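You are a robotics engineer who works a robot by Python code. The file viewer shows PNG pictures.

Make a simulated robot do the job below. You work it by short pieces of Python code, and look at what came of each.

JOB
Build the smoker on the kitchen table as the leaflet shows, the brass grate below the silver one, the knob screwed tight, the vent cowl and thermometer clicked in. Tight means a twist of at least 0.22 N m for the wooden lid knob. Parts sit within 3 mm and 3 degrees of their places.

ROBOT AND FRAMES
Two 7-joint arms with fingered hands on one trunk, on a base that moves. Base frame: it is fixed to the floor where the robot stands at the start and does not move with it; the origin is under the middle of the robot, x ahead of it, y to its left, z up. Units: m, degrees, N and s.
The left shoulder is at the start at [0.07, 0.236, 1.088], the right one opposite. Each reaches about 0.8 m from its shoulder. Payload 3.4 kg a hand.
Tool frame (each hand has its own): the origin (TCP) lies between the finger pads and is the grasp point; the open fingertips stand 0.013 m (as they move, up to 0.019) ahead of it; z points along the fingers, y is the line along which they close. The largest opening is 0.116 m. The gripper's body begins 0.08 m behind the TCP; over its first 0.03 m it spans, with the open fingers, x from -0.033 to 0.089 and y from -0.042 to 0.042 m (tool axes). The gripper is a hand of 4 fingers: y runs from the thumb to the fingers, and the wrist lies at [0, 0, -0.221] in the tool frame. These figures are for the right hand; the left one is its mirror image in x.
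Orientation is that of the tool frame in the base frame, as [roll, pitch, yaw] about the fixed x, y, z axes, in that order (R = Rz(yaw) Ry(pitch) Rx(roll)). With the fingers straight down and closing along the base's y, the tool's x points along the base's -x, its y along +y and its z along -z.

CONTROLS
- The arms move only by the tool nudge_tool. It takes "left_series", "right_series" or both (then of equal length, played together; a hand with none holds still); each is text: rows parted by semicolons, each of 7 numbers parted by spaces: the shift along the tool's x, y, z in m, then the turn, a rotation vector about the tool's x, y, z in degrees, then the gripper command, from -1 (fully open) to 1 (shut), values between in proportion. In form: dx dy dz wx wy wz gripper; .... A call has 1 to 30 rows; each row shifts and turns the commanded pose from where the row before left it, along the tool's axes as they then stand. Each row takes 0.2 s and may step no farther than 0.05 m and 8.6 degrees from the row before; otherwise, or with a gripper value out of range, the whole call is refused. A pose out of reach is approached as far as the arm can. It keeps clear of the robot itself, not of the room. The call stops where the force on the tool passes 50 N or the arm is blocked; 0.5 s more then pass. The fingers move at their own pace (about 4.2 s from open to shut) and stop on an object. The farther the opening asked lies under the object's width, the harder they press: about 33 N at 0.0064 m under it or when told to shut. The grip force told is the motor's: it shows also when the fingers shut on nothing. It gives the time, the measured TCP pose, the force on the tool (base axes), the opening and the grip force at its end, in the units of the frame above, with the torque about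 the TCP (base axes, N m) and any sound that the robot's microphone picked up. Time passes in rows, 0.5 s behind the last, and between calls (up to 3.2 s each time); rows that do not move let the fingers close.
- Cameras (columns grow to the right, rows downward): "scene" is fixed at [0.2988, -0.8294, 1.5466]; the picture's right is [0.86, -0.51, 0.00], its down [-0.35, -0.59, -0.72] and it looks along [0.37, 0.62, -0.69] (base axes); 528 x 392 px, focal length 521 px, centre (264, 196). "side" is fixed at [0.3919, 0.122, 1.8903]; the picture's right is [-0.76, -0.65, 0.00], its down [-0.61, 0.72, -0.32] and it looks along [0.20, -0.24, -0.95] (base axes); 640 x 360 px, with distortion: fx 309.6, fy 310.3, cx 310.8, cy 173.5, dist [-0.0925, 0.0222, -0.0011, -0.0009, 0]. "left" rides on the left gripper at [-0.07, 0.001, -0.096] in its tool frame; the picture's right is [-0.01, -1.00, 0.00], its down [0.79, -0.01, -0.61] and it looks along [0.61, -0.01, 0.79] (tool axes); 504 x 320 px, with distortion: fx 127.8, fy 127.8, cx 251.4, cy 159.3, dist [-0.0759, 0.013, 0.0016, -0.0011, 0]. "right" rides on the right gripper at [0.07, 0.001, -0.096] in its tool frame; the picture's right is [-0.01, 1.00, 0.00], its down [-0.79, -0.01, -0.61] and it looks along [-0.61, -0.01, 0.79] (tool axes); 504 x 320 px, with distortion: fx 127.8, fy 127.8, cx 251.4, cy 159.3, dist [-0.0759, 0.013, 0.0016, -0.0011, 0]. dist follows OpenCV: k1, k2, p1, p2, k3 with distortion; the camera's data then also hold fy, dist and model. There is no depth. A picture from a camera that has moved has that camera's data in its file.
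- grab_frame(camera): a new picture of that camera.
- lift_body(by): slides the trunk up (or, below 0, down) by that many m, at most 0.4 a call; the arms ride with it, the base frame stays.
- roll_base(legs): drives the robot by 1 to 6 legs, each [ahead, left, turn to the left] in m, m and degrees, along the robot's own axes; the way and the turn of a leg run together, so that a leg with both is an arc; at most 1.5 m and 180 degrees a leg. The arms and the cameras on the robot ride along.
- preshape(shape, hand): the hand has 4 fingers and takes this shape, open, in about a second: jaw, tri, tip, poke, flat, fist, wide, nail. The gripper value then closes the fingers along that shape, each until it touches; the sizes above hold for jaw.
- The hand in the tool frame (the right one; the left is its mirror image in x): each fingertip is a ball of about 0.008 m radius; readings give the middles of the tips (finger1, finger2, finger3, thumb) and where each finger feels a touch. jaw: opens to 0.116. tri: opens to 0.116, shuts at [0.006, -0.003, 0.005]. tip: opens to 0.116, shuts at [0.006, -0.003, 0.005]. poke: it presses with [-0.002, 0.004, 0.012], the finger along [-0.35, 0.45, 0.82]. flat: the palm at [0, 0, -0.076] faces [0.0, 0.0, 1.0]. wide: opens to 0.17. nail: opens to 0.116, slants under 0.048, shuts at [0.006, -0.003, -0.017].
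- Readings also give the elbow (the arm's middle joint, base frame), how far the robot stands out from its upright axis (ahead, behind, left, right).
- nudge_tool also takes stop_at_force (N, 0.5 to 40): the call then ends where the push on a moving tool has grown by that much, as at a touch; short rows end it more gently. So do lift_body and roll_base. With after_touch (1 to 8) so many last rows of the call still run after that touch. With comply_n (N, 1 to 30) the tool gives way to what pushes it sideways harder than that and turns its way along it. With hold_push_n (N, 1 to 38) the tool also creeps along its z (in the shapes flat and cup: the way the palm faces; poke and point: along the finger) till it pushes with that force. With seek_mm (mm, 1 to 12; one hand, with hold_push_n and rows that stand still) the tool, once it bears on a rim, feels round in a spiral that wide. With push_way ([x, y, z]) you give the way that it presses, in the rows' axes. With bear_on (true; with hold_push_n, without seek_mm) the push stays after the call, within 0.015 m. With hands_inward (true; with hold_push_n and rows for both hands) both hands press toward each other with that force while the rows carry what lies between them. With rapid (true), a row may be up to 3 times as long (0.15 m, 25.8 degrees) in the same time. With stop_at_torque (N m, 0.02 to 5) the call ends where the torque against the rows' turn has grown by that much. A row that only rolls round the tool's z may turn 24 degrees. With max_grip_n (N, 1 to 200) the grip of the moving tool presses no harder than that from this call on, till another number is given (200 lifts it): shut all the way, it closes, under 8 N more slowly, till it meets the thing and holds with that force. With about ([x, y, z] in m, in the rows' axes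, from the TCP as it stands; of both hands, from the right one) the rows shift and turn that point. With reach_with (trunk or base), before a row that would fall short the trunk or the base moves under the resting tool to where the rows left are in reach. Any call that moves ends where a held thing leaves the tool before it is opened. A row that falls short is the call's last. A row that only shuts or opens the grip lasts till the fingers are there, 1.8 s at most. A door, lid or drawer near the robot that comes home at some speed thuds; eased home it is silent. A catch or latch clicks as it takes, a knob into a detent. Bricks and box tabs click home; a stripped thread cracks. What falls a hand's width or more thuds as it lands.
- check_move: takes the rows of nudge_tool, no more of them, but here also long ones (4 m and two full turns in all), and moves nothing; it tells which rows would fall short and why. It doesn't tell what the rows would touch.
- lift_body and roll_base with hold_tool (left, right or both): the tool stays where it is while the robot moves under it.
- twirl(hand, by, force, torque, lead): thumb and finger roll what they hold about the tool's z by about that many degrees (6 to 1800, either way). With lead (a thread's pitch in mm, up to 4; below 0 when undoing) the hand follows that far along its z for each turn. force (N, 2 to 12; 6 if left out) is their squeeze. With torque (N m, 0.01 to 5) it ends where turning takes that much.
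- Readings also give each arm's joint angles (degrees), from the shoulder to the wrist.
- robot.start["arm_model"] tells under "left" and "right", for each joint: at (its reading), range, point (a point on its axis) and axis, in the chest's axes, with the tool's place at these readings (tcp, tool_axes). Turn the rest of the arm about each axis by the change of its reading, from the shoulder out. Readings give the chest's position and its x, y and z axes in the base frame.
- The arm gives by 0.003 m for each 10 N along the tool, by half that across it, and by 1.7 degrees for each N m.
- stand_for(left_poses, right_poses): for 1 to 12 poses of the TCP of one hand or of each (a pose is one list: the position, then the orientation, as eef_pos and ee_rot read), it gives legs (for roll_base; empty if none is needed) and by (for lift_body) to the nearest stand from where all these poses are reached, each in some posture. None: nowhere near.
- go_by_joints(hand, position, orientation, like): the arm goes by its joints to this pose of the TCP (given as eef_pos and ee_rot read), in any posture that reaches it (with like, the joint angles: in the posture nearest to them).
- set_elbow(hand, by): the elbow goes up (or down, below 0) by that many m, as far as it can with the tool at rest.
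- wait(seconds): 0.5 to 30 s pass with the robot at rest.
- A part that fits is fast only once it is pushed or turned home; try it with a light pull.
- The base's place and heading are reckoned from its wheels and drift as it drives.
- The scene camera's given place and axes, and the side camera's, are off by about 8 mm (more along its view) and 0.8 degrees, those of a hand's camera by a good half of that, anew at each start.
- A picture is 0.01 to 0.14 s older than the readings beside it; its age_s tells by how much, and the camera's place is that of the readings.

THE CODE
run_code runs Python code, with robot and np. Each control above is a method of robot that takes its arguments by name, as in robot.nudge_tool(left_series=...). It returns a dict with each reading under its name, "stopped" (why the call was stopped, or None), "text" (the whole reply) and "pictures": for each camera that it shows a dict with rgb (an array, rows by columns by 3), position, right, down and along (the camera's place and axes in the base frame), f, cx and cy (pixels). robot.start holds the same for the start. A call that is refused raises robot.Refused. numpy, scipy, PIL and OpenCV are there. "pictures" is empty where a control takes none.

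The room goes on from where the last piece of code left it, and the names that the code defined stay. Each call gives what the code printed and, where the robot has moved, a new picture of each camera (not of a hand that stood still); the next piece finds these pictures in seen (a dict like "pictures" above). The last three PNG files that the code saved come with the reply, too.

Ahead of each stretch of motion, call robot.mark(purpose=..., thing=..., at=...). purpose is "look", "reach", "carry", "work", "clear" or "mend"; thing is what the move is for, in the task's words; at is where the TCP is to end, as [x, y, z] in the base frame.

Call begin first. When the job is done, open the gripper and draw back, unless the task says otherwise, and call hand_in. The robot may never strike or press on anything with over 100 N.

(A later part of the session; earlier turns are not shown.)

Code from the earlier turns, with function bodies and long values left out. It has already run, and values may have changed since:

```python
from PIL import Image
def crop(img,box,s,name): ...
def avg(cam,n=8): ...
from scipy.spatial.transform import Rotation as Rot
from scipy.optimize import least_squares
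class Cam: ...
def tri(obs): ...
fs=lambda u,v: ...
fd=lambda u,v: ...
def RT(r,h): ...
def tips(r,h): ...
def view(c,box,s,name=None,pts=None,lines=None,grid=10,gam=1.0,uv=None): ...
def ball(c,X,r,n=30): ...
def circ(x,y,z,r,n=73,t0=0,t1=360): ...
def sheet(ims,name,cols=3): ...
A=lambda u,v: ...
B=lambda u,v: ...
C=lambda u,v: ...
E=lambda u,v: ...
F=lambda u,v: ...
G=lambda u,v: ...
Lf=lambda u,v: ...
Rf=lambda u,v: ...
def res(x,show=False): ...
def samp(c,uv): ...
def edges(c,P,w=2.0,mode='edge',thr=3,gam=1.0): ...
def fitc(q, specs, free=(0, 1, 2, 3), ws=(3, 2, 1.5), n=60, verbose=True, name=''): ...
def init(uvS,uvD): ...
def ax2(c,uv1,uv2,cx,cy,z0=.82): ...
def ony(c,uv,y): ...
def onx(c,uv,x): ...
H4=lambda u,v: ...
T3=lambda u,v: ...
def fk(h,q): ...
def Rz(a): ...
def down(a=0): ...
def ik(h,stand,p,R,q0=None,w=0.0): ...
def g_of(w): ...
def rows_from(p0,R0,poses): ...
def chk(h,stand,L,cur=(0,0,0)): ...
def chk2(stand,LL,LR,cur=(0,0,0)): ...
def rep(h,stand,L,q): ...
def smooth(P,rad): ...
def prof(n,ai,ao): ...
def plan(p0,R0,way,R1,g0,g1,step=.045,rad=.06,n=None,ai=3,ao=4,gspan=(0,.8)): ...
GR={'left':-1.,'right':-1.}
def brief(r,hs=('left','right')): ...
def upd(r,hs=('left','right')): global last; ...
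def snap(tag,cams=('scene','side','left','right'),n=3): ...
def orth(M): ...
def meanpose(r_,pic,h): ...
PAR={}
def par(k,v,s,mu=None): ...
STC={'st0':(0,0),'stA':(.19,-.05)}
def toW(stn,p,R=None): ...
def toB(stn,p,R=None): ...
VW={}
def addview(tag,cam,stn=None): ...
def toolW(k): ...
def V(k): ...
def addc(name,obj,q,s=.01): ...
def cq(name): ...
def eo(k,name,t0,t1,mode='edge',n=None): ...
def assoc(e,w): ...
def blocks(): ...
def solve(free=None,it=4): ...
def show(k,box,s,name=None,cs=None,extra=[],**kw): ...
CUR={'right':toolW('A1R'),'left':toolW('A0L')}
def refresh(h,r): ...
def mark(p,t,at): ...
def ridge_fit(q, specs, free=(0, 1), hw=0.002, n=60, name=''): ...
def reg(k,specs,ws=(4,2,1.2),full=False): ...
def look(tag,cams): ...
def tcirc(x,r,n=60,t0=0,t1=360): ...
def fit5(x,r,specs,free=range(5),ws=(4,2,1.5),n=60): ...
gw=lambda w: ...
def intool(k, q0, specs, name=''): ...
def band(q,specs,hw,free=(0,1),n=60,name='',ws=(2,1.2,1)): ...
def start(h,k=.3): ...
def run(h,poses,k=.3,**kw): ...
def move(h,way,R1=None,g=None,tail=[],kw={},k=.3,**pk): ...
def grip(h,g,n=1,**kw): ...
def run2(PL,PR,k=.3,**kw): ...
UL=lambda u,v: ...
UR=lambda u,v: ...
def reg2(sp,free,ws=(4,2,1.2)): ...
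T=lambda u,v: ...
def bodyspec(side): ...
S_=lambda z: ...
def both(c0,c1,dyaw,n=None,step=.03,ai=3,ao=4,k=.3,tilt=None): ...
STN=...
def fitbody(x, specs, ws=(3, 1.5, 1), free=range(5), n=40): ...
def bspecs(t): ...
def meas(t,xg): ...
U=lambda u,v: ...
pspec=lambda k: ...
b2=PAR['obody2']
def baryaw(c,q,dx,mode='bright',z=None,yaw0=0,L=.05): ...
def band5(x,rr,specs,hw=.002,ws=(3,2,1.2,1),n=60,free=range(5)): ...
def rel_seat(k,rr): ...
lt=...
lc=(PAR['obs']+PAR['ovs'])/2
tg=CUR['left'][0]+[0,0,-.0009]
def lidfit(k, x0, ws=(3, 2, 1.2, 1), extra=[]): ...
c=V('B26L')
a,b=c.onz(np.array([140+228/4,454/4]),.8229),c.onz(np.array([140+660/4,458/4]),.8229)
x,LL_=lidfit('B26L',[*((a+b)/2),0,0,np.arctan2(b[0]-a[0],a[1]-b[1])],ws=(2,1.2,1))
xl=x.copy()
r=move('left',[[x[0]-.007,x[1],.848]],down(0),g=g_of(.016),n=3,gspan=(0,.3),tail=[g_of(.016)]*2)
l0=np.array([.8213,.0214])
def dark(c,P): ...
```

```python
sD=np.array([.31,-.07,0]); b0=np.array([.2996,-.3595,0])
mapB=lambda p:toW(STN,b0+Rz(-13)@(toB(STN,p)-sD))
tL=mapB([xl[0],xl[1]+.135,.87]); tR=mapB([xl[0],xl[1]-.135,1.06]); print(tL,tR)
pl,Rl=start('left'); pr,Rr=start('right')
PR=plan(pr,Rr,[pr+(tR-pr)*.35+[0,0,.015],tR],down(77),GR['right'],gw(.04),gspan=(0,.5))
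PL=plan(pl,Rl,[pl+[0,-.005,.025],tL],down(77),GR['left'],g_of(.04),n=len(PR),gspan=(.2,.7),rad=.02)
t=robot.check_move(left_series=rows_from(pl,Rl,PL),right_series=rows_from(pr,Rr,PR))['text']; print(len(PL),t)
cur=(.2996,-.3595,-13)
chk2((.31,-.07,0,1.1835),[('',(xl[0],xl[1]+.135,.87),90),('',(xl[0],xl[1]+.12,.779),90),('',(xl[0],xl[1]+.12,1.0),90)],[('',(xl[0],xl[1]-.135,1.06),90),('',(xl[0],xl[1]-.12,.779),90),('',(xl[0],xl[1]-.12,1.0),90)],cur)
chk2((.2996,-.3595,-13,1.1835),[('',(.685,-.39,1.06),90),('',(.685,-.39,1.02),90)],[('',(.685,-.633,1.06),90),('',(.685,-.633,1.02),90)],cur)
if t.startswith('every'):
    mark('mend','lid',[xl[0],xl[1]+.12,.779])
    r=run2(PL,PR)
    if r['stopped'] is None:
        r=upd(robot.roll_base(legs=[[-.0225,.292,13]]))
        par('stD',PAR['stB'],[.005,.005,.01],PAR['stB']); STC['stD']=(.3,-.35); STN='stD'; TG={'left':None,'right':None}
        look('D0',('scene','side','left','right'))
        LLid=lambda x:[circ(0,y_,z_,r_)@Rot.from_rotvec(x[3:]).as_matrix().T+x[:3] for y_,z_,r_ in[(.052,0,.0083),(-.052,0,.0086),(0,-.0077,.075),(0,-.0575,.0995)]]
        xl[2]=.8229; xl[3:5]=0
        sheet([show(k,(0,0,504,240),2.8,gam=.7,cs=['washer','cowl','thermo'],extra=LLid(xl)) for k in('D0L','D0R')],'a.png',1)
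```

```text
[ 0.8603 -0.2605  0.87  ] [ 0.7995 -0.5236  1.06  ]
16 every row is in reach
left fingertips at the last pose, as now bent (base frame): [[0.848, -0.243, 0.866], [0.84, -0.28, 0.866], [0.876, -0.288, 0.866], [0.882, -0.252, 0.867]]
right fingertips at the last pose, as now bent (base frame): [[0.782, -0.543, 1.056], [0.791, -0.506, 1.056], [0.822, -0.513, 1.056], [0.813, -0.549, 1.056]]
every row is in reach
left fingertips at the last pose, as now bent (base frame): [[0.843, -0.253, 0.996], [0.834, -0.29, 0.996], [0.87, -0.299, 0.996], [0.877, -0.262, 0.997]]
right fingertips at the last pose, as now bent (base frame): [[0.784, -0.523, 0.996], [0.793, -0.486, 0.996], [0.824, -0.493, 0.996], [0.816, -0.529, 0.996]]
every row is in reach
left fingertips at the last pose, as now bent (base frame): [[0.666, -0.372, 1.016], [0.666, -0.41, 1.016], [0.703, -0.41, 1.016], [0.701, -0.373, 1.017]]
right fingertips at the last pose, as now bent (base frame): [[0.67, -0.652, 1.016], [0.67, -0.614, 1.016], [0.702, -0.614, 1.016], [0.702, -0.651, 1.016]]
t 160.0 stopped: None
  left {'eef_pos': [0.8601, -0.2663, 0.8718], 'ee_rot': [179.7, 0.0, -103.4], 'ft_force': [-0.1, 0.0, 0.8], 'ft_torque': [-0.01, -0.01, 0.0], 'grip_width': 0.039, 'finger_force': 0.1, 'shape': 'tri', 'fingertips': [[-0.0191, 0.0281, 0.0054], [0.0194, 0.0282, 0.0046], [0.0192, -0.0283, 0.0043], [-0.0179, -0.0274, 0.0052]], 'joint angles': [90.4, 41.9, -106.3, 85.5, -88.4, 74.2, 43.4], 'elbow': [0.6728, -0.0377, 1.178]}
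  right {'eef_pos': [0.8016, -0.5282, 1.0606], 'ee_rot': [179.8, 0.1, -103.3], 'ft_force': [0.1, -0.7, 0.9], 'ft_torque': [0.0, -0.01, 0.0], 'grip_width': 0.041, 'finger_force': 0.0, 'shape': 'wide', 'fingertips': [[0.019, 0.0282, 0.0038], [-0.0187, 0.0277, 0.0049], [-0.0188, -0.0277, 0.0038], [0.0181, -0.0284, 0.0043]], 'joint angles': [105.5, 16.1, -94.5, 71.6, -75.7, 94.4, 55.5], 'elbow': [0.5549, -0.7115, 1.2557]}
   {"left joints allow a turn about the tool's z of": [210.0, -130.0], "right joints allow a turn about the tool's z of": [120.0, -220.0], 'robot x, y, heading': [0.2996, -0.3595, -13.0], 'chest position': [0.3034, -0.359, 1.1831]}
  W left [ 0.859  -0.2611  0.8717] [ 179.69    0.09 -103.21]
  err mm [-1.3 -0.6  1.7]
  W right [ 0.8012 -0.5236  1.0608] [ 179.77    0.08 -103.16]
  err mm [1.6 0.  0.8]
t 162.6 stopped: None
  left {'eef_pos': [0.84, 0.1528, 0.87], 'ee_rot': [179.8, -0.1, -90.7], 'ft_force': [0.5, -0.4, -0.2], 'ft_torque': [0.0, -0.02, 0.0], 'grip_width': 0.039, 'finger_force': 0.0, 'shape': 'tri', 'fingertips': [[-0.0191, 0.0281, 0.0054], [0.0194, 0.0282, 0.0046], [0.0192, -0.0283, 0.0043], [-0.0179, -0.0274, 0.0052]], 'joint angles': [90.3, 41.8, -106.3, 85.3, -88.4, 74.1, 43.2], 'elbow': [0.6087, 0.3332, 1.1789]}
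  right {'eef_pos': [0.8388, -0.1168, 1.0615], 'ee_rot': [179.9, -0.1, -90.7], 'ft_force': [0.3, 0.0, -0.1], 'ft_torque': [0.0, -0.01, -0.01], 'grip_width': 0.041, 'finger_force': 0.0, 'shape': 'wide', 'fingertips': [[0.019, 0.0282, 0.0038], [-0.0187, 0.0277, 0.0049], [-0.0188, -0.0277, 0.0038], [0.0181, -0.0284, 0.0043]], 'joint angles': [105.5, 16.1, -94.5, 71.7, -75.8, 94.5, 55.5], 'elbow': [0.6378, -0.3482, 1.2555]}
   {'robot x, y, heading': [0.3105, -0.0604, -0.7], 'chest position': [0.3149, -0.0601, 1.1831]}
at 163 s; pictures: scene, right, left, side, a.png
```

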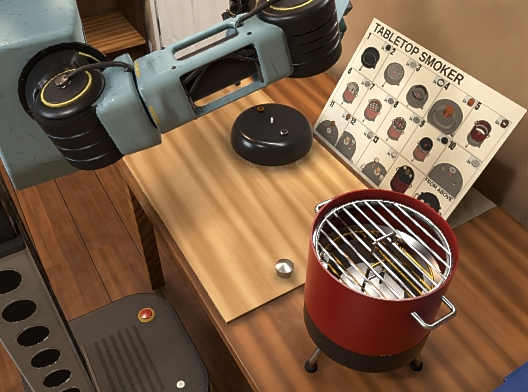

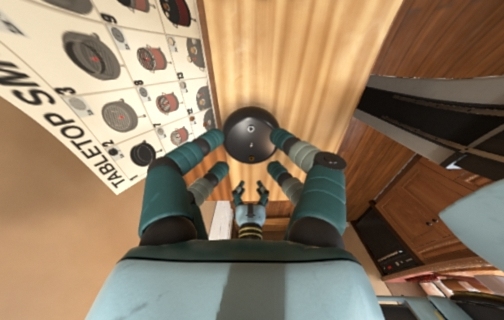

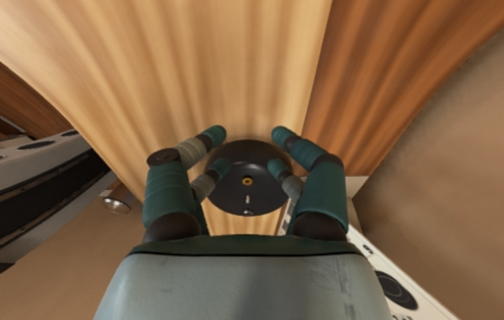

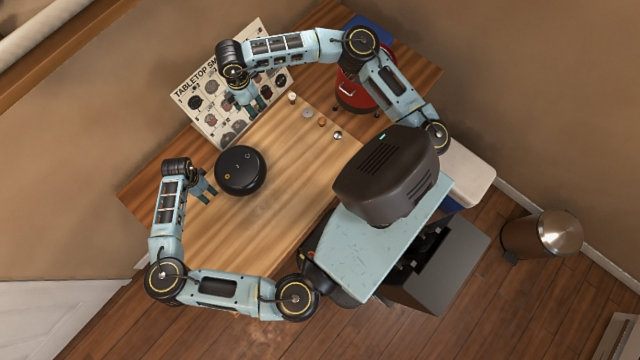

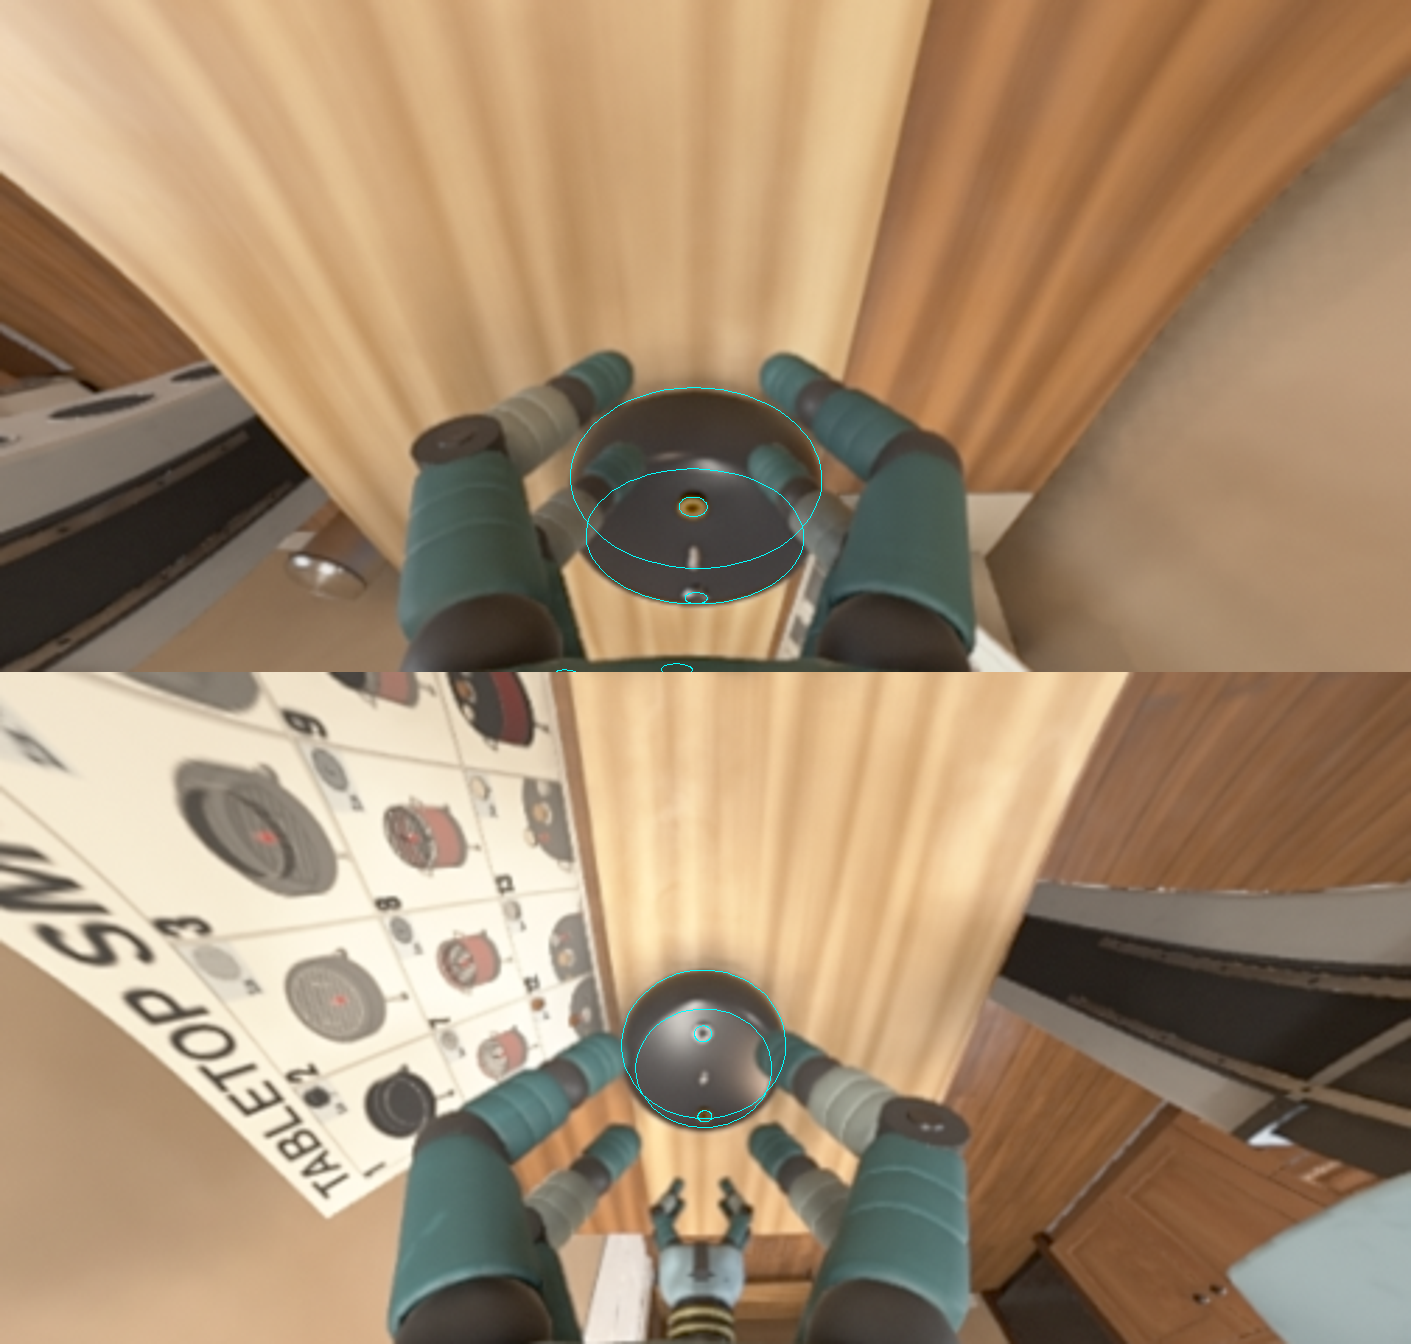

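```python
CUR['left']=toolW('D0L'); CUR['right']=toolW('D0R')
lc=np.array([xl[0]-.0004,xl[1],.7795])
tL=lc+[0,.1255,0]; tR=lc-[0,.1255,0]
PR=plan(*start('right'),[tR+[0,-.005,.04],tR],down(90),GR['right'],GR['right'],rad=.03,ao=6)
PL=plan(*start('left'),[tL+[0,.005,.04],tL],down(90),GR['left'],GR['left'],n=len(PR),rad=.03,ao=6)
mark('reach','lid',tL)
r=run2(PL,PR)
if r['stopped'] is None and abs(r['left_ft_force'][2])<3 and abs(r['right_ft_force'][2])<3:
    PL=plan(*start('left',.7),[tL-[0,.003,0]],down(90),GR['left'],GR['left'],n=2); PR=plan(*start('right',.7),[tR+[0,.003,0]],down(90),GR['right'],GR['right'],n=2)
    r=run2(PL,PR,k=.7)
look('D1',('left','right','side'))
sheet([show(k,(100,100,400,250),4,gam=.6,cs=[],extra=LLid(xl)) for k in('D1L','D1R')],'a.png',1)
```

```text
t 165.3 stopped: None
  left {'eef_pos': [0.8385, 0.1382, 0.7812], 'ee_rot': [179.9, -0.2, -90.2], 'ft_force': [-0.2, -1.0, -0.6], 'ft_torque': [-0.02, -0.01, 0.0], 'grip_width': 0.039, 'finger_force': 0.0, 'shape': 'tri', 'fingertips': [[-0.0191, 0.0281, 0.0054], [0.0194, 0.0282, 0.0046], [0.0192, -0.0283, 0.0043], [-0.0179, -0.0278, 0.0051]], 'joint angles': [80.3, 35.9, -108.4, 77.6, -92.9, 64.6, 44.1], 'elbow': [0.619, 0.3084, 1.1344]}
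  right {'eef_pos': [0.8347, -0.1133, 0.7803], 'ee_rot': [-179.8, -0.2, -90.2], 'ft_force': [0.0, 0.6, 0.4], 'ft_torque': [0.0, 0.0, 0.0], 'grip_width': 0.041, 'finger_force': 0.1, 'shape': 'wide', 'fingertips': [[0.019, 0.0282, 0.0038], [-0.0187, 0.0277, 0.0049], [-0.0188, -0.0277, 0.0038], [0.0181, -0.0284, 0.0043]], 'joint angles': [78.3, 10.4, -107.3, 63.2, -92.2, 67.5, 54.5], 'elbow': [0.643, -0.3226, 1.1177]}
   {"left joints allow a turn about the tool's z of": [210.0, -130.0], "right joints allow a turn about the tool's z of": [120.0, -220.0], 'robot x, y, heading': [0.3105, -0.0604, -0.7], 'chest position': [0.3146, -0.061, 1.184]}
  W left [0.835  0.1429 0.7812] [179.94  -0.16 -90.05]
  err mm [ 1.5 -0.5  1.7]
  W right [ 0.8332 -0.108   0.7807] [-179.91   -0.18  -89.99]
  err mm [-0.4 -0.5  1.2]
t 166.0 stopped: None
  left {'eef_pos': [0.8361, 0.1353, 0.7789], 'ee_rot': [-179.8, 0.2, -90.3], 'ft_force': [-0.1, -0.5, 0.0], 'ft_torque': [0.05, 0.01, 0.0], 'grip_width': 0.039, 'finger_force': 0.1, 'shape': 'tri', 'fingertips': [[-0.0191, 0.0281, 0.0054], [0.0194, 0.0282, 0.0046], [0.0192, -0.0283, 0.0043], [-0.0179, -0.0278, 0.0051]], 'joint angles': [80.2, 35.6, -108.8, 78.0, -93.6, 64.4, 45.1], 'elbow': [0.62, 0.3056, 1.1344]}
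  right {'eef_pos': [0.8356, -0.1105, 0.779], 'ee_rot': [-179.9, -0.1, -90.1], 'ft_force': [-0.7, -0.9, 0.2], 'ft_torque': [0.01, 0.02, 0.02], 'grip_width': 0.041, 'finger_force': 0.2, 'shape': 'wide', 'fingertips': [[0.019, 0.0282, 0.0038], [-0.0187, 0.0277, 0.0049], [-0.0188, -0.0277, 0.0038], [0.0181, -0.0284, 0.0043]], 'touch': [None, None, [-0.026, -0.026, 0.0049], None], 'joint angles': [78.1, 9.7, -107.3, 62.3, -92.2, 67.4, 54.4], 'elbow': [0.6442, -0.3202, 1.1194]}
   {"left joints allow a turn about the tool's z of": [210.0, -120.0], "right joints allow a turn about the tool's z of": [120.0, -220.0], 'robot x, y, heading': [0.3105, -0.0604, -0.7], 'chest position': [0.3145, -0.0611, 1.184]}
  W left [0.8329 0.1404 0.7787] [-179.85    0.26  -90.09]
  err mm [-0.7 -0.1 -0.8]
  W right [ 0.8331 -0.1053  0.7788] [-179.92   -0.16  -89.97]
  err mm [-0.4 -0.8 -0.7]
at 166 s; pictures: scene, right, left, side, a.png
```

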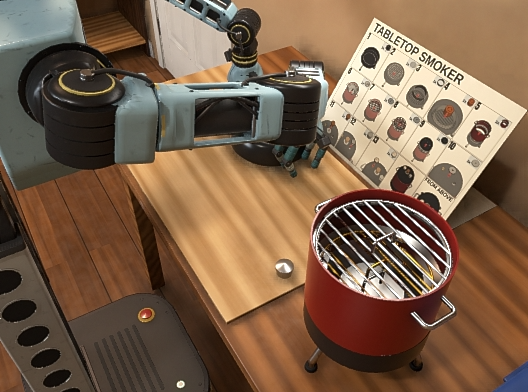

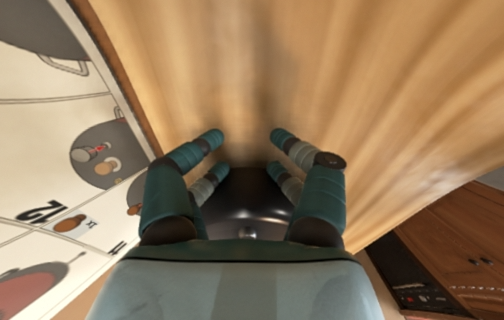

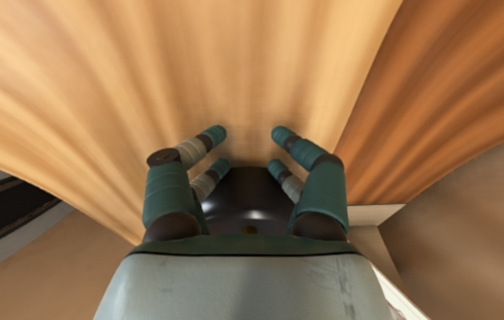

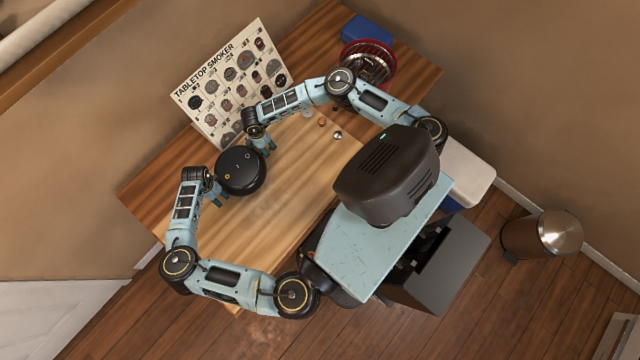

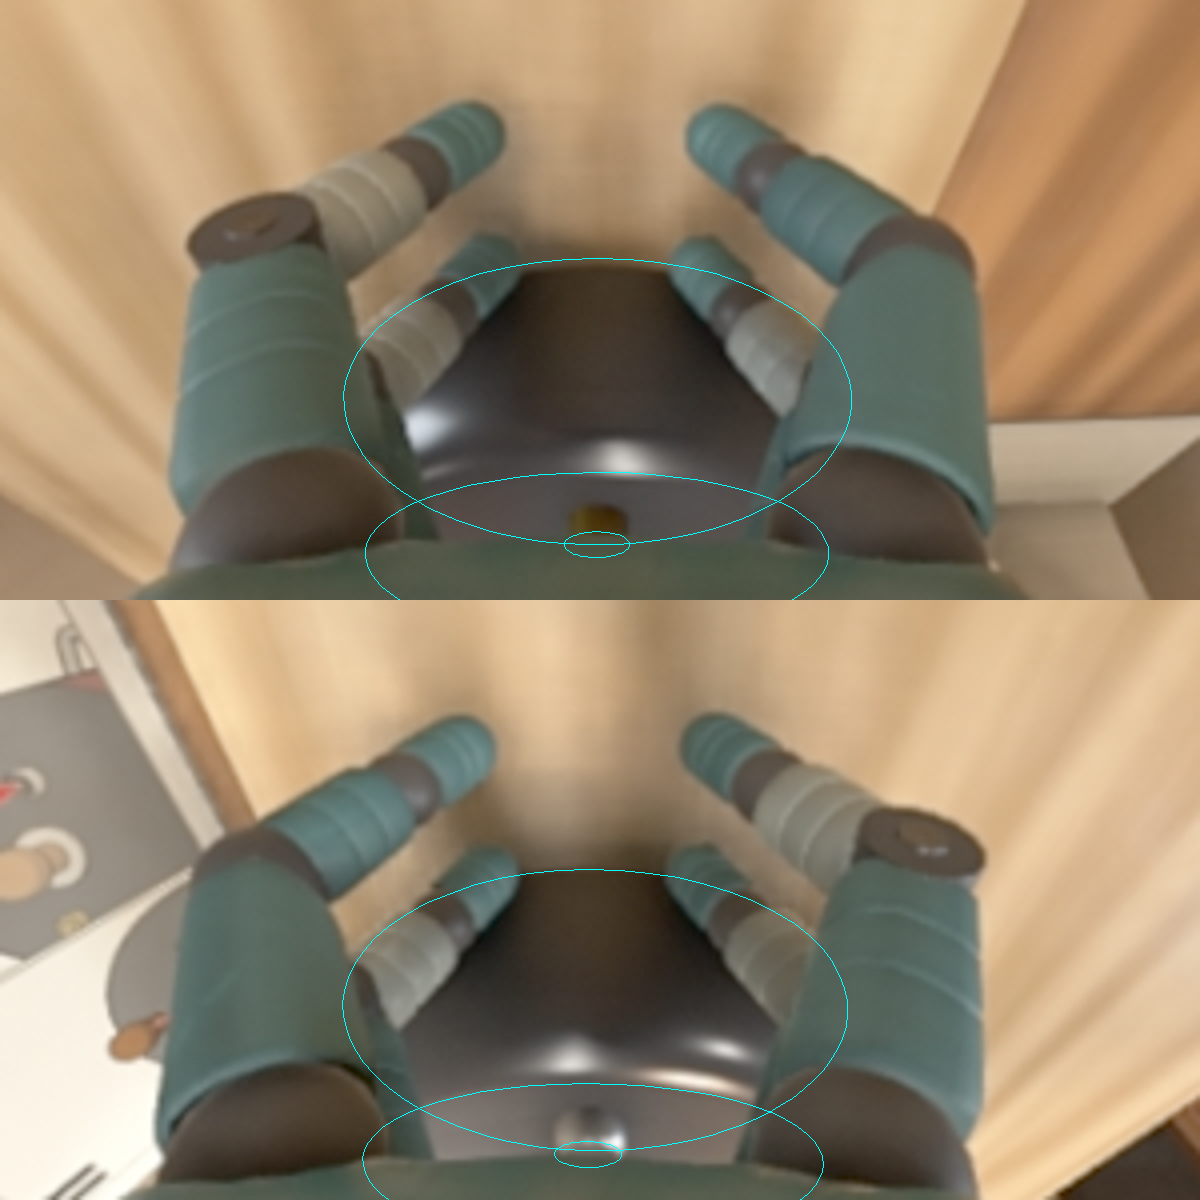

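```python
print([k for k in VW][-30:])
print({k:PAR[k] for k in PAR if k.startswith('st')},STC)
ims=[]
for c in ['scene','side','left','right']:
    r=robot.grab_frame(camera=c); ims.append(Image.fromarray(np.array(r['pictures'][c]['rgb']).astype(np.uint8)))
sheet(ims,'a.png',2)
```

```text
['B16S', 'B16L', 'B17L', 'B18S', 'B18D', 'B18L', 'B19L', 'B20S', 'B20D', 'B20L', 'B21S', 'B21L', 'B22L', 'B23S', 'B23D', 'B23L', 'B24L', 'B24S', 'B25L', 'B26L', 'B26S', 'B27L', 'B27S', 'D0S', 'D0D', 'D0L', 'D0R', 'D1L', 'D1R', 'D1D']
{'st0': array([ 0., -0., -0.]), 'stA': array([-0.0003, -0.    ,  0.0002]), 'stC': array([-0.0007,  0.0012,  0.0014]), 'stB': array([-0.0014,  0.0037,  0.0029]), 'stD': array([-0.0014,  0.0037,  0.0029])} {'st0': (0, 0), 'stA': (0.19, -0.05), 'stC': (0.26, 0.22), 'stB': (0.3, -0.35), 'stD': (0.3, -0.35)}
at 166 s; pictures: a.png
```

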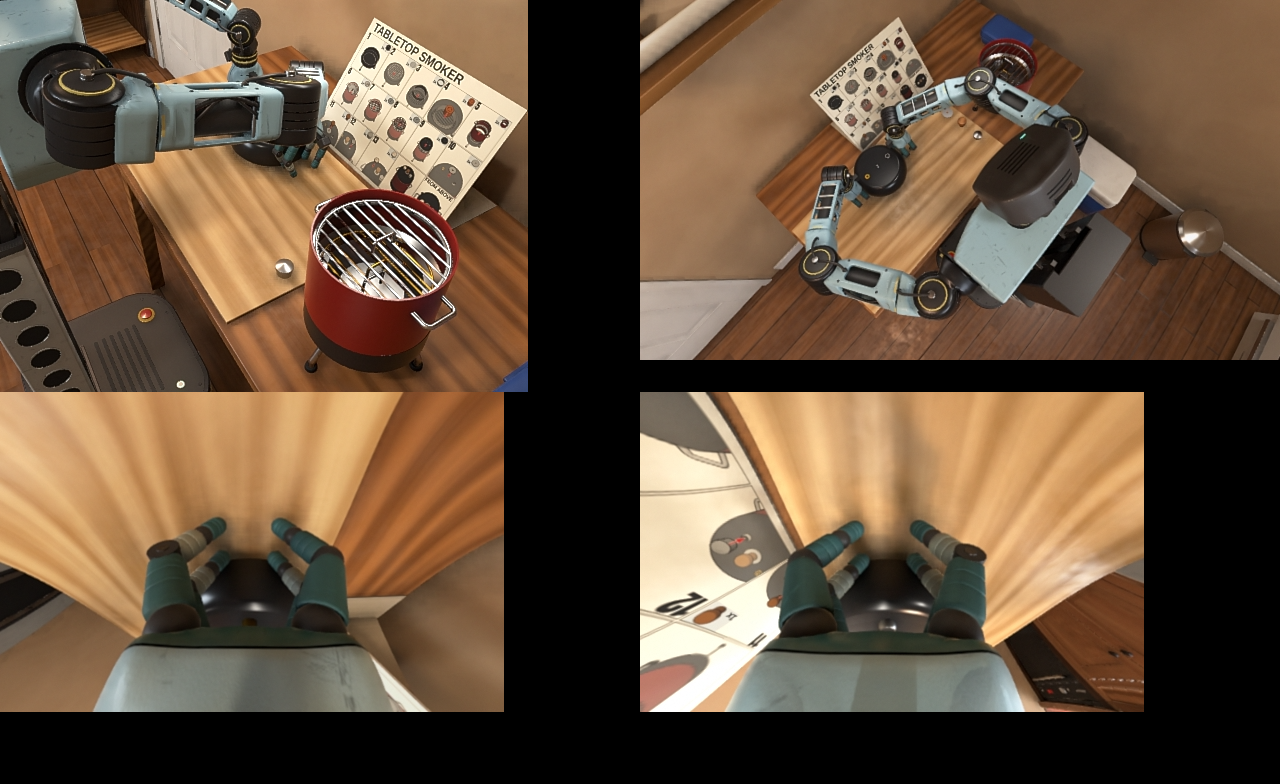

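```python
mark('reach','lid',[0.834,-0.101,0.779])
PL=[(*CUR['left'],GR['left'])]*5; PR=[(*CUR['right'],GR['right'])]*5
TG={'left':None,'right':None}
r=run2(PL,PR,hands_inward=True,hold_push_n=14,about=[-0.1228,0,0])
print(r['text'])
```

```text
t 167.2 stopped: None
  left {'eef_pos': [0.8351, 0.1324, 0.7783], 'ee_rot': [-179.9, 0.5, -89.9], 'ft_force': [0.9, 12.8, 1.3], 'mean force': [-0.04, 9.09, 0.69], 'ft_torque': [0.08, -0.02, 0.08], 'grip_width': 0.0392, 'finger_force': 0.1, 'shape': 'tri', 'fingertips': [[-0.0191, 0.0281, 0.0054], [0.0194, 0.0282, 0.0046], [0.0192, -0.0283, 0.0043], [-0.0179, -0.0278, 0.0051]], 'touch': [None, [0.0242, 0.026, 0.0046], [0.024, -0.0262, 0.0048], None], 'joint angles': [80.1, 34.7, -108.8, 77.4, -93.8, 64.8, 45.9], 'elbow': [0.6211, 0.304, 1.1323]}
  right {'eef_pos': [0.8368, -0.107, 0.7784], 'ee_rot': [180.0, 0.0, -90.3], 'ft_force': [-0.6, -15.4, 2.0], 'mean force': [-0.47, -10.71, 1.29], 'ft_torque': [0.0, -0.02, 0.06], 'grip_width': 0.0411, 'finger_force': 0.1, 'shape': 'wide', 'fingertips': [[0.019, 0.0282, 0.0038], [-0.0191, 0.029, 0.0059], [-0.0188, -0.0277, 0.0038], [0.0181, -0.0284, 0.0043]], 'touch': [None, [-0.0235, 0.0272, 0.0056], [-0.0242, -0.0261, 0.0052], None], 'joint angles': [77.8, 8.7, -107.1, 60.9, -91.9, 67.8, 54.1], 'elbow': [0.6456, -0.315, 1.1149]}
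   {"left joints allow a turn about the tool's z of": [210.0, -120.0], "right joints allow a turn about the tool's z of": [120.0, -220.0], 'robot x, y, heading': [0.3105, -0.0604, -0.7], 'chest position': [0.3147, -0.0614, 1.1837]}
  W left [0.8319 0.1368 0.7788] [-179.92    0.6   -89.77]
  err mm [-1.  -3.6  0.1]
  W right [ 0.8346 -0.1018  0.7785] [179.96  -0.13 -90.11]
  err mm [ 1.4  3.5 -0.3]
clock: 167.2
left_eef_pos: [0.8351, 0.1324, 0.7783]
left_ee_rot: [-179.9, 0.5, -89.9]
left_ft_force: [0.9, 12.8, 1.3]
left_mean force: [-0.04, 9.09, 0.69]
left_ft_torque: [0.08, -0.02, 0.08]
left_grip_width: 0.0392
left_finger_force: 0.1
left_shape: tri
left_fingertips: [[-0.0191, 0.0281, 0.0054], [0.0194, 0.0282, 0.0046], [0.0192, -0.0283, 0.0043], [-0.0179, -0.0278, 0.0051]]
left_touch: [-, [0.0242, 0.026, 0.0046], [0.024, -0.0262, 0.0048], -]
left_joint angles: [80.1, 34.7, -108.8, 77.4, -93.8, 64.8, 45.9]
left_elbow: [0.6211, 0.304, 1.1323]
right_eef_pos: [0.8368, -0.107, 0.7784]
right_ee_rot: [180.0, 0.0, -90.3]
right_ft_force: [-0.6, -15.4, 2.0]
right_mean force: [-0.47, -10.71, 1.29]
right_ft_torque: [0.0, -0.02, 0.06]
right_grip_width: 0.0411
right_finger_force: 0.1
right_shape: wide
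right_fingertips: [[0.019, 0.0282, 0.0038], [-0.0191, 0.029, 0.0059], [-0.0188, -0.0277, 0.0038], [0.0181, -0.0284, 0.0043]]
right_touch: [-, [-0.0235, 0.0272, 0.0056], [-0.0242, -0.0261, 0.0052], -]
right_joint angles: [77.8, 8.7, -107.1, 60.9, -91.9, 67.8, 54.1]
right_elbow: [0.6456, -0.315, 1.1149]
left joints allow a turn about the tool's z of: [210.0, -120.0]
right joints allow a turn about the tool's z of: [120.0, -220.0]
trunk travel left (down, up): [-0.69, 0.25]
robot x, y, heading: [0.3105, -0.0604, -0.7]
stands out: [0.589, 0.263, 0.444, 0.324]
chest position: [0.3147, -0.0614, 1.1837]
chest axes: [[0.9999, -0.0122, -0.0029], [0.0122, 0.9999, -0.0003], [0.0029, 0.0003, 1.0]]
at 167 s; pictures: scene, right, left, side
```

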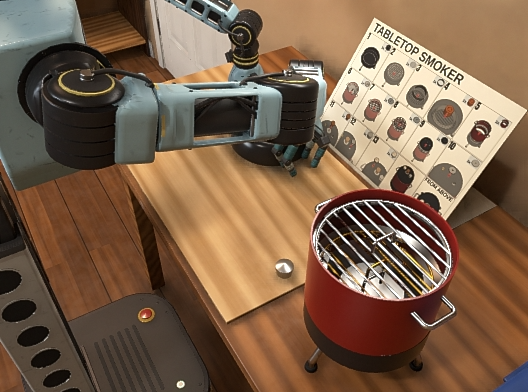

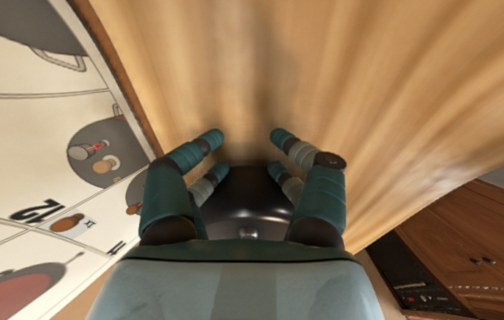

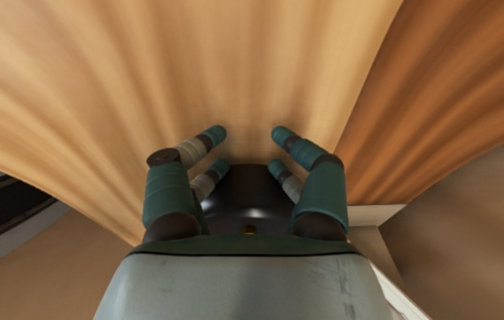

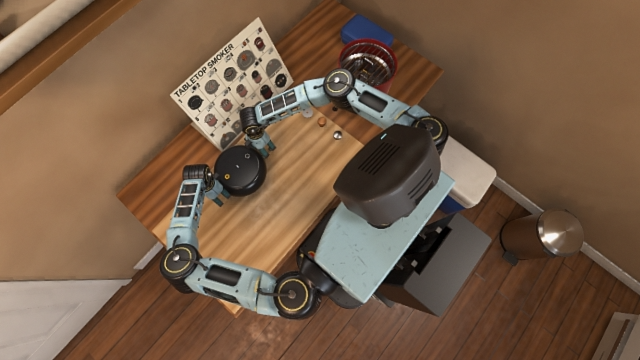

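```python
def mid(): return (CUR['left'][0]+CUR['right'][0])/2
def rows2(way,dyaw,**pk):
    c0=mid(); kw={}
    for h in('left','right'):
        R0=CUR[h][1]; ps=plan(c0,R0,way,Rz(dyaw)@R0,GR[h],GR[h],**pk); kw[h+'_series']=rows_from(c0,R0,ps)
    kw['about']=[float(v) for v in CUR['right'][1].T@(c0-CUR['right'][0])]
    return kw
def carry2(way,dyaw=0,F=14,kw={},**pk):
    r=robot.nudge_tool(**rows2(way,dyaw,**pk),hands_inward=True,hold_push_n=F,**kw); upd(r)
    for h in('left','right'): refresh(h,r); TG[h]=None
    print('mid',mid(),'span',CUR['left'][0]-CUR['right'][0]); return r
c0=mid(); print(c0)
mark('carry','lid',[0.686,-0.63,1.023])
r=carry2([c0+[0,0,.03]],step=.008)
look('D2',['scene','side','left','right'])
```

```text
[0.8333 0.0175 0.7787]
t 169.3 stopped: None
  left {'eef_pos': [0.8368, 0.1314, 0.8077], 'ee_rot': [179.9, 0.7, -89.9], 'ft_force': [0.7, 12.9, -2.2], 'ft_torque': [0.11, 0.04, 0.11], 'grip_width': 0.0397, 'finger_force': 0.0, 'shape': 'tri', 'fingertips': [[-0.0191, 0.0281, 0.0054], [0.0191, 0.0291, 0.0044], [0.0193, -0.0286, 0.0056], [-0.0179, -0.0278, 0.0051]], 'touch': [None, [0.0248, 0.0275, 0.0048], [0.0246, -0.0266, 0.0061], None], 'joint angles': [83.2, 36.6, -107.7, 81.1, -93.0, 68.0, 47.0], 'elbow': [0.6195, 0.3109, 1.1466]}
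  right {'eef_pos': [0.8365, -0.1039, 0.8071], 'ee_rot': [179.9, -0.4, -90.5], 'ft_force': [0.4, -12.3, -1.8], 'ft_torque': [-0.12, -0.02, -0.09], 'grip_width': 0.042, 'finger_force': 0.1, 'shape': 'wide', 'fingertips': [[0.019, 0.0282, 0.0038], [-0.0191, 0.029, 0.0059], [-0.0196, -0.0303, 0.0044], [0.0181, -0.0284, 0.0043]], 'touch': [None, [-0.0247, 0.0271, 0.0044], [-0.0247, -0.0278, 0.0051], None], 'joint angles': [81.0, 10.4, -106.0, 65.2, -91.1, 70.5, 56.2], 'elbow': [0.6461, -0.3226, 1.1328]}
   {"left joints allow a turn about the tool's z of": [210.0, -120.0], "right joints allow a turn about the tool's z of": [110.0, -220.0], 'robot x, y, heading': [0.3105, -0.0604, -0.7], 'chest position': [0.3144, -0.061, 1.1833]}
  W left [0.8334 0.1366 0.8078] [179.98   0.75 -89.7 ]
  W right [ 0.834  -0.0994  0.8066] [179.84  -0.36 -90.4 ]
mid [0.8337 0.0186 0.8072] span [-0.0006  0.236   0.0012]
at 169 s; pictures: scene, right, left, side
```

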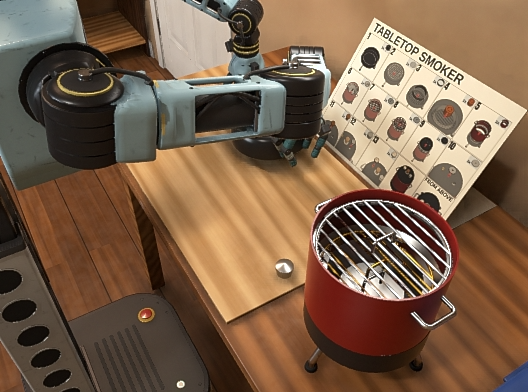

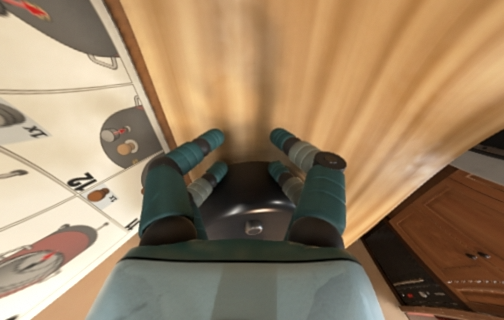

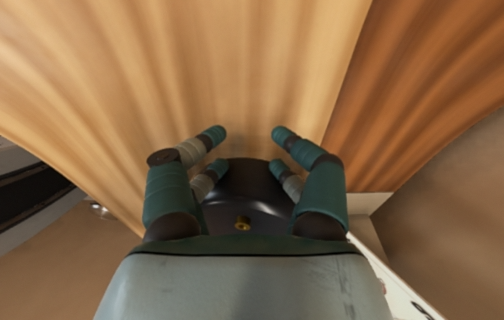

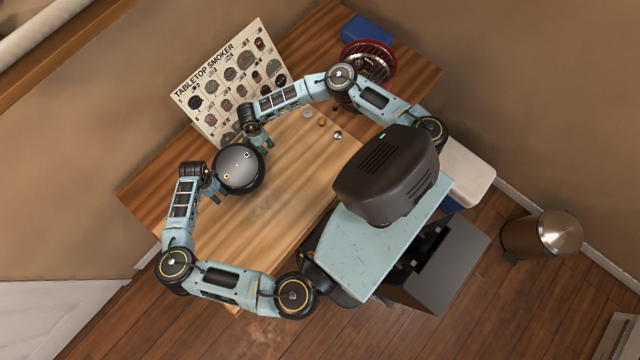

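```python
print(xl)
x0=np.array(xl,float); x0[2]+=0.028
ims=[view(V('D2S'),(220,110,340,190),6,lines=LLid(x0),gam=.6,grid=0),view(V('D2D'),(195,125,285,205),7,lines=LLid(x0),gam=.6,grid=0),
view(V('D2L'),(170,130,330,250),4.5,lines=LLid(x0),gam=.6,grid=10),view(V('D2R'),(170,130,330,250),4.5,lines=LLid(x0),gam=.6,grid=10)]
sheet(ims,'a.png',2)
```

```text
[0.834  0.018  0.8229 0.     0.     0.0061]
at 169 s; pictures: a.png
```

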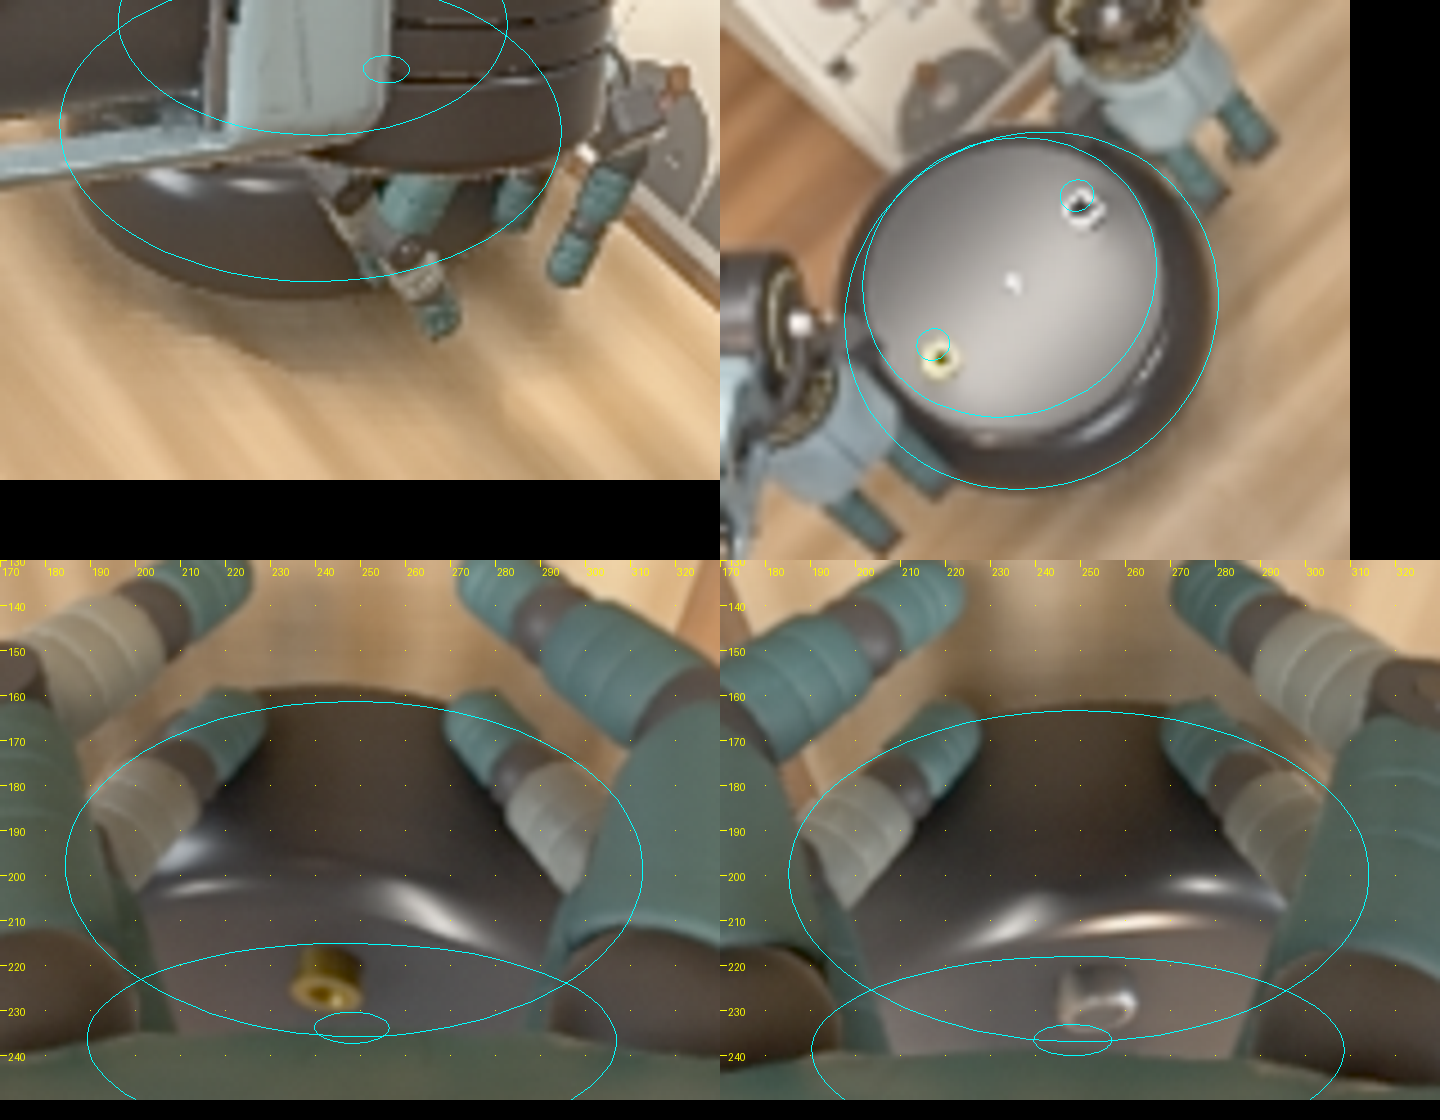

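```python
look('D3',['scene','side','left','right'])
def lidfit2(sp,x0,ws=(4,2.5,1.5,1),free=range(6)):
    x=np.array(x0,float); free=list(free)
    P=lambda x,f:circ(*f[0],f[1],30,f[2],f[3])@Rot.from_rotvec(x[3:]).as_matrix().T+x[:3]
    for w in ws:
        D=[edges(V(kk),P(x,f),w,thr=1.5) for kk,f in sp]
        def fn(y,sep=False):
            xx=x.copy(); xx[free]=y
            L=[((V(kk).proj(P(xx,f))-e)*nn).sum(1)[ok] for (kk,f),(e,nn,ok) in zip(sp,D)]
            return L if sep else np.concatenate(L)
        o=least_squares(fn,x[free],loss='cauchy',f_scale=.4,x_scale=.001); x[free]=o.x
    print('lid',x[:3],np.round(np.degrees(x[3:]),2),[(len(a),round(float(np.median(a)),2),round(float(np.median(abs(a))),2)) for a in fn(o.x,True) if len(a)])
    return x
def lidpts(obs,x0):
    f=lambda x:np.concatenate([V(k).proj(Rot.from_rotvec(x[3:]).as_matrix()@np.array(p)+x[:3]).ravel()-uv for k,p,uv in obs])
    o=least_squares(f,x0,x_scale=.001); print('pts',o.x[:3],np.round(np.degrees(o.x[3:]),2),np.round(o.fun,1)); return o.x
bs_,_=tri([(V('D2L'),(242.5,226)),(V('D2D'),(195+218/7,125+359/7))]); vs_,_2=tri([(V('D2R'),(254.5,230)),(V('D2D'),(195+361/7,125+207/7))]); print(bs_,_,vs_,_2)
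x1=np.r_[(bs_+vs_)/2,0,np.radians(-7),0]
def lsp(t): return [(t+'L',((0,.052,0),.0083,0,360)),(t+'L',((0,.052,0),.0038,0,360)),(t+'L',((0,0,-.0575),.0995,78,102)),(t+'R',((0,0,-.0575),.0995,258,282)),(t+'R',((0,-.052,0),.0086,0,180)),(t+'S',((0,0,-.0575),.0995,170,250)),(t+'D',((0,0,-.0575),.0995,120,240))]
xa=lidfit2(lsp('D2'),x1); xb=lidfit2(lsp('D3'),xa)
ims=[view(V('D3S'),(220,110,340,190),6,lines=LLid(xb),gam=.6,grid=0),view(V('D3D'),(195,125,285,205),7,lines=LLid(xb),gam=.6,grid=0),
view(V('D3L'),(170,130,330,250),4.5,lines=LLid(xb),gam=.6,grid=10),view(V('D3R'),(170,130,330,250),4.5,lines=LLid(xb),gam=.6,grid=10)]
sheet(ims,'a.png',2)
```

```text
[0.8283 0.0736 0.8447] [array([0.6, 0.3]), array([0.1, 0.2])] [ 0.8295 -0.0321  0.8441] [array([-1.4,  0.7]), array([0.4, 0.3])]
lid [0.8286 0.0189 0.8453] [-1.33 -7.72  1.26] [(29, -0.13, 0.16), (28, 0.02, 0.16), (30, -0.17, 0.17), (29, -0.15, 0.15), (22, -0.4, 0.47), (29, -0.17, 0.19), (30, -0.05, 0.39)]
lid [0.8288 0.0188 0.8454] [-1.5  -7.8   1.47] [(29, -0.1, 0.15), (24, 0.0, 0.08), (30, -0.15, 0.16), (28, -0.11, 0.15), (16, -0.3, 0.44), (29, -0.05, 0.13), (30, -0.02, 0.44)]
at 169 s; pictures: a.png
```

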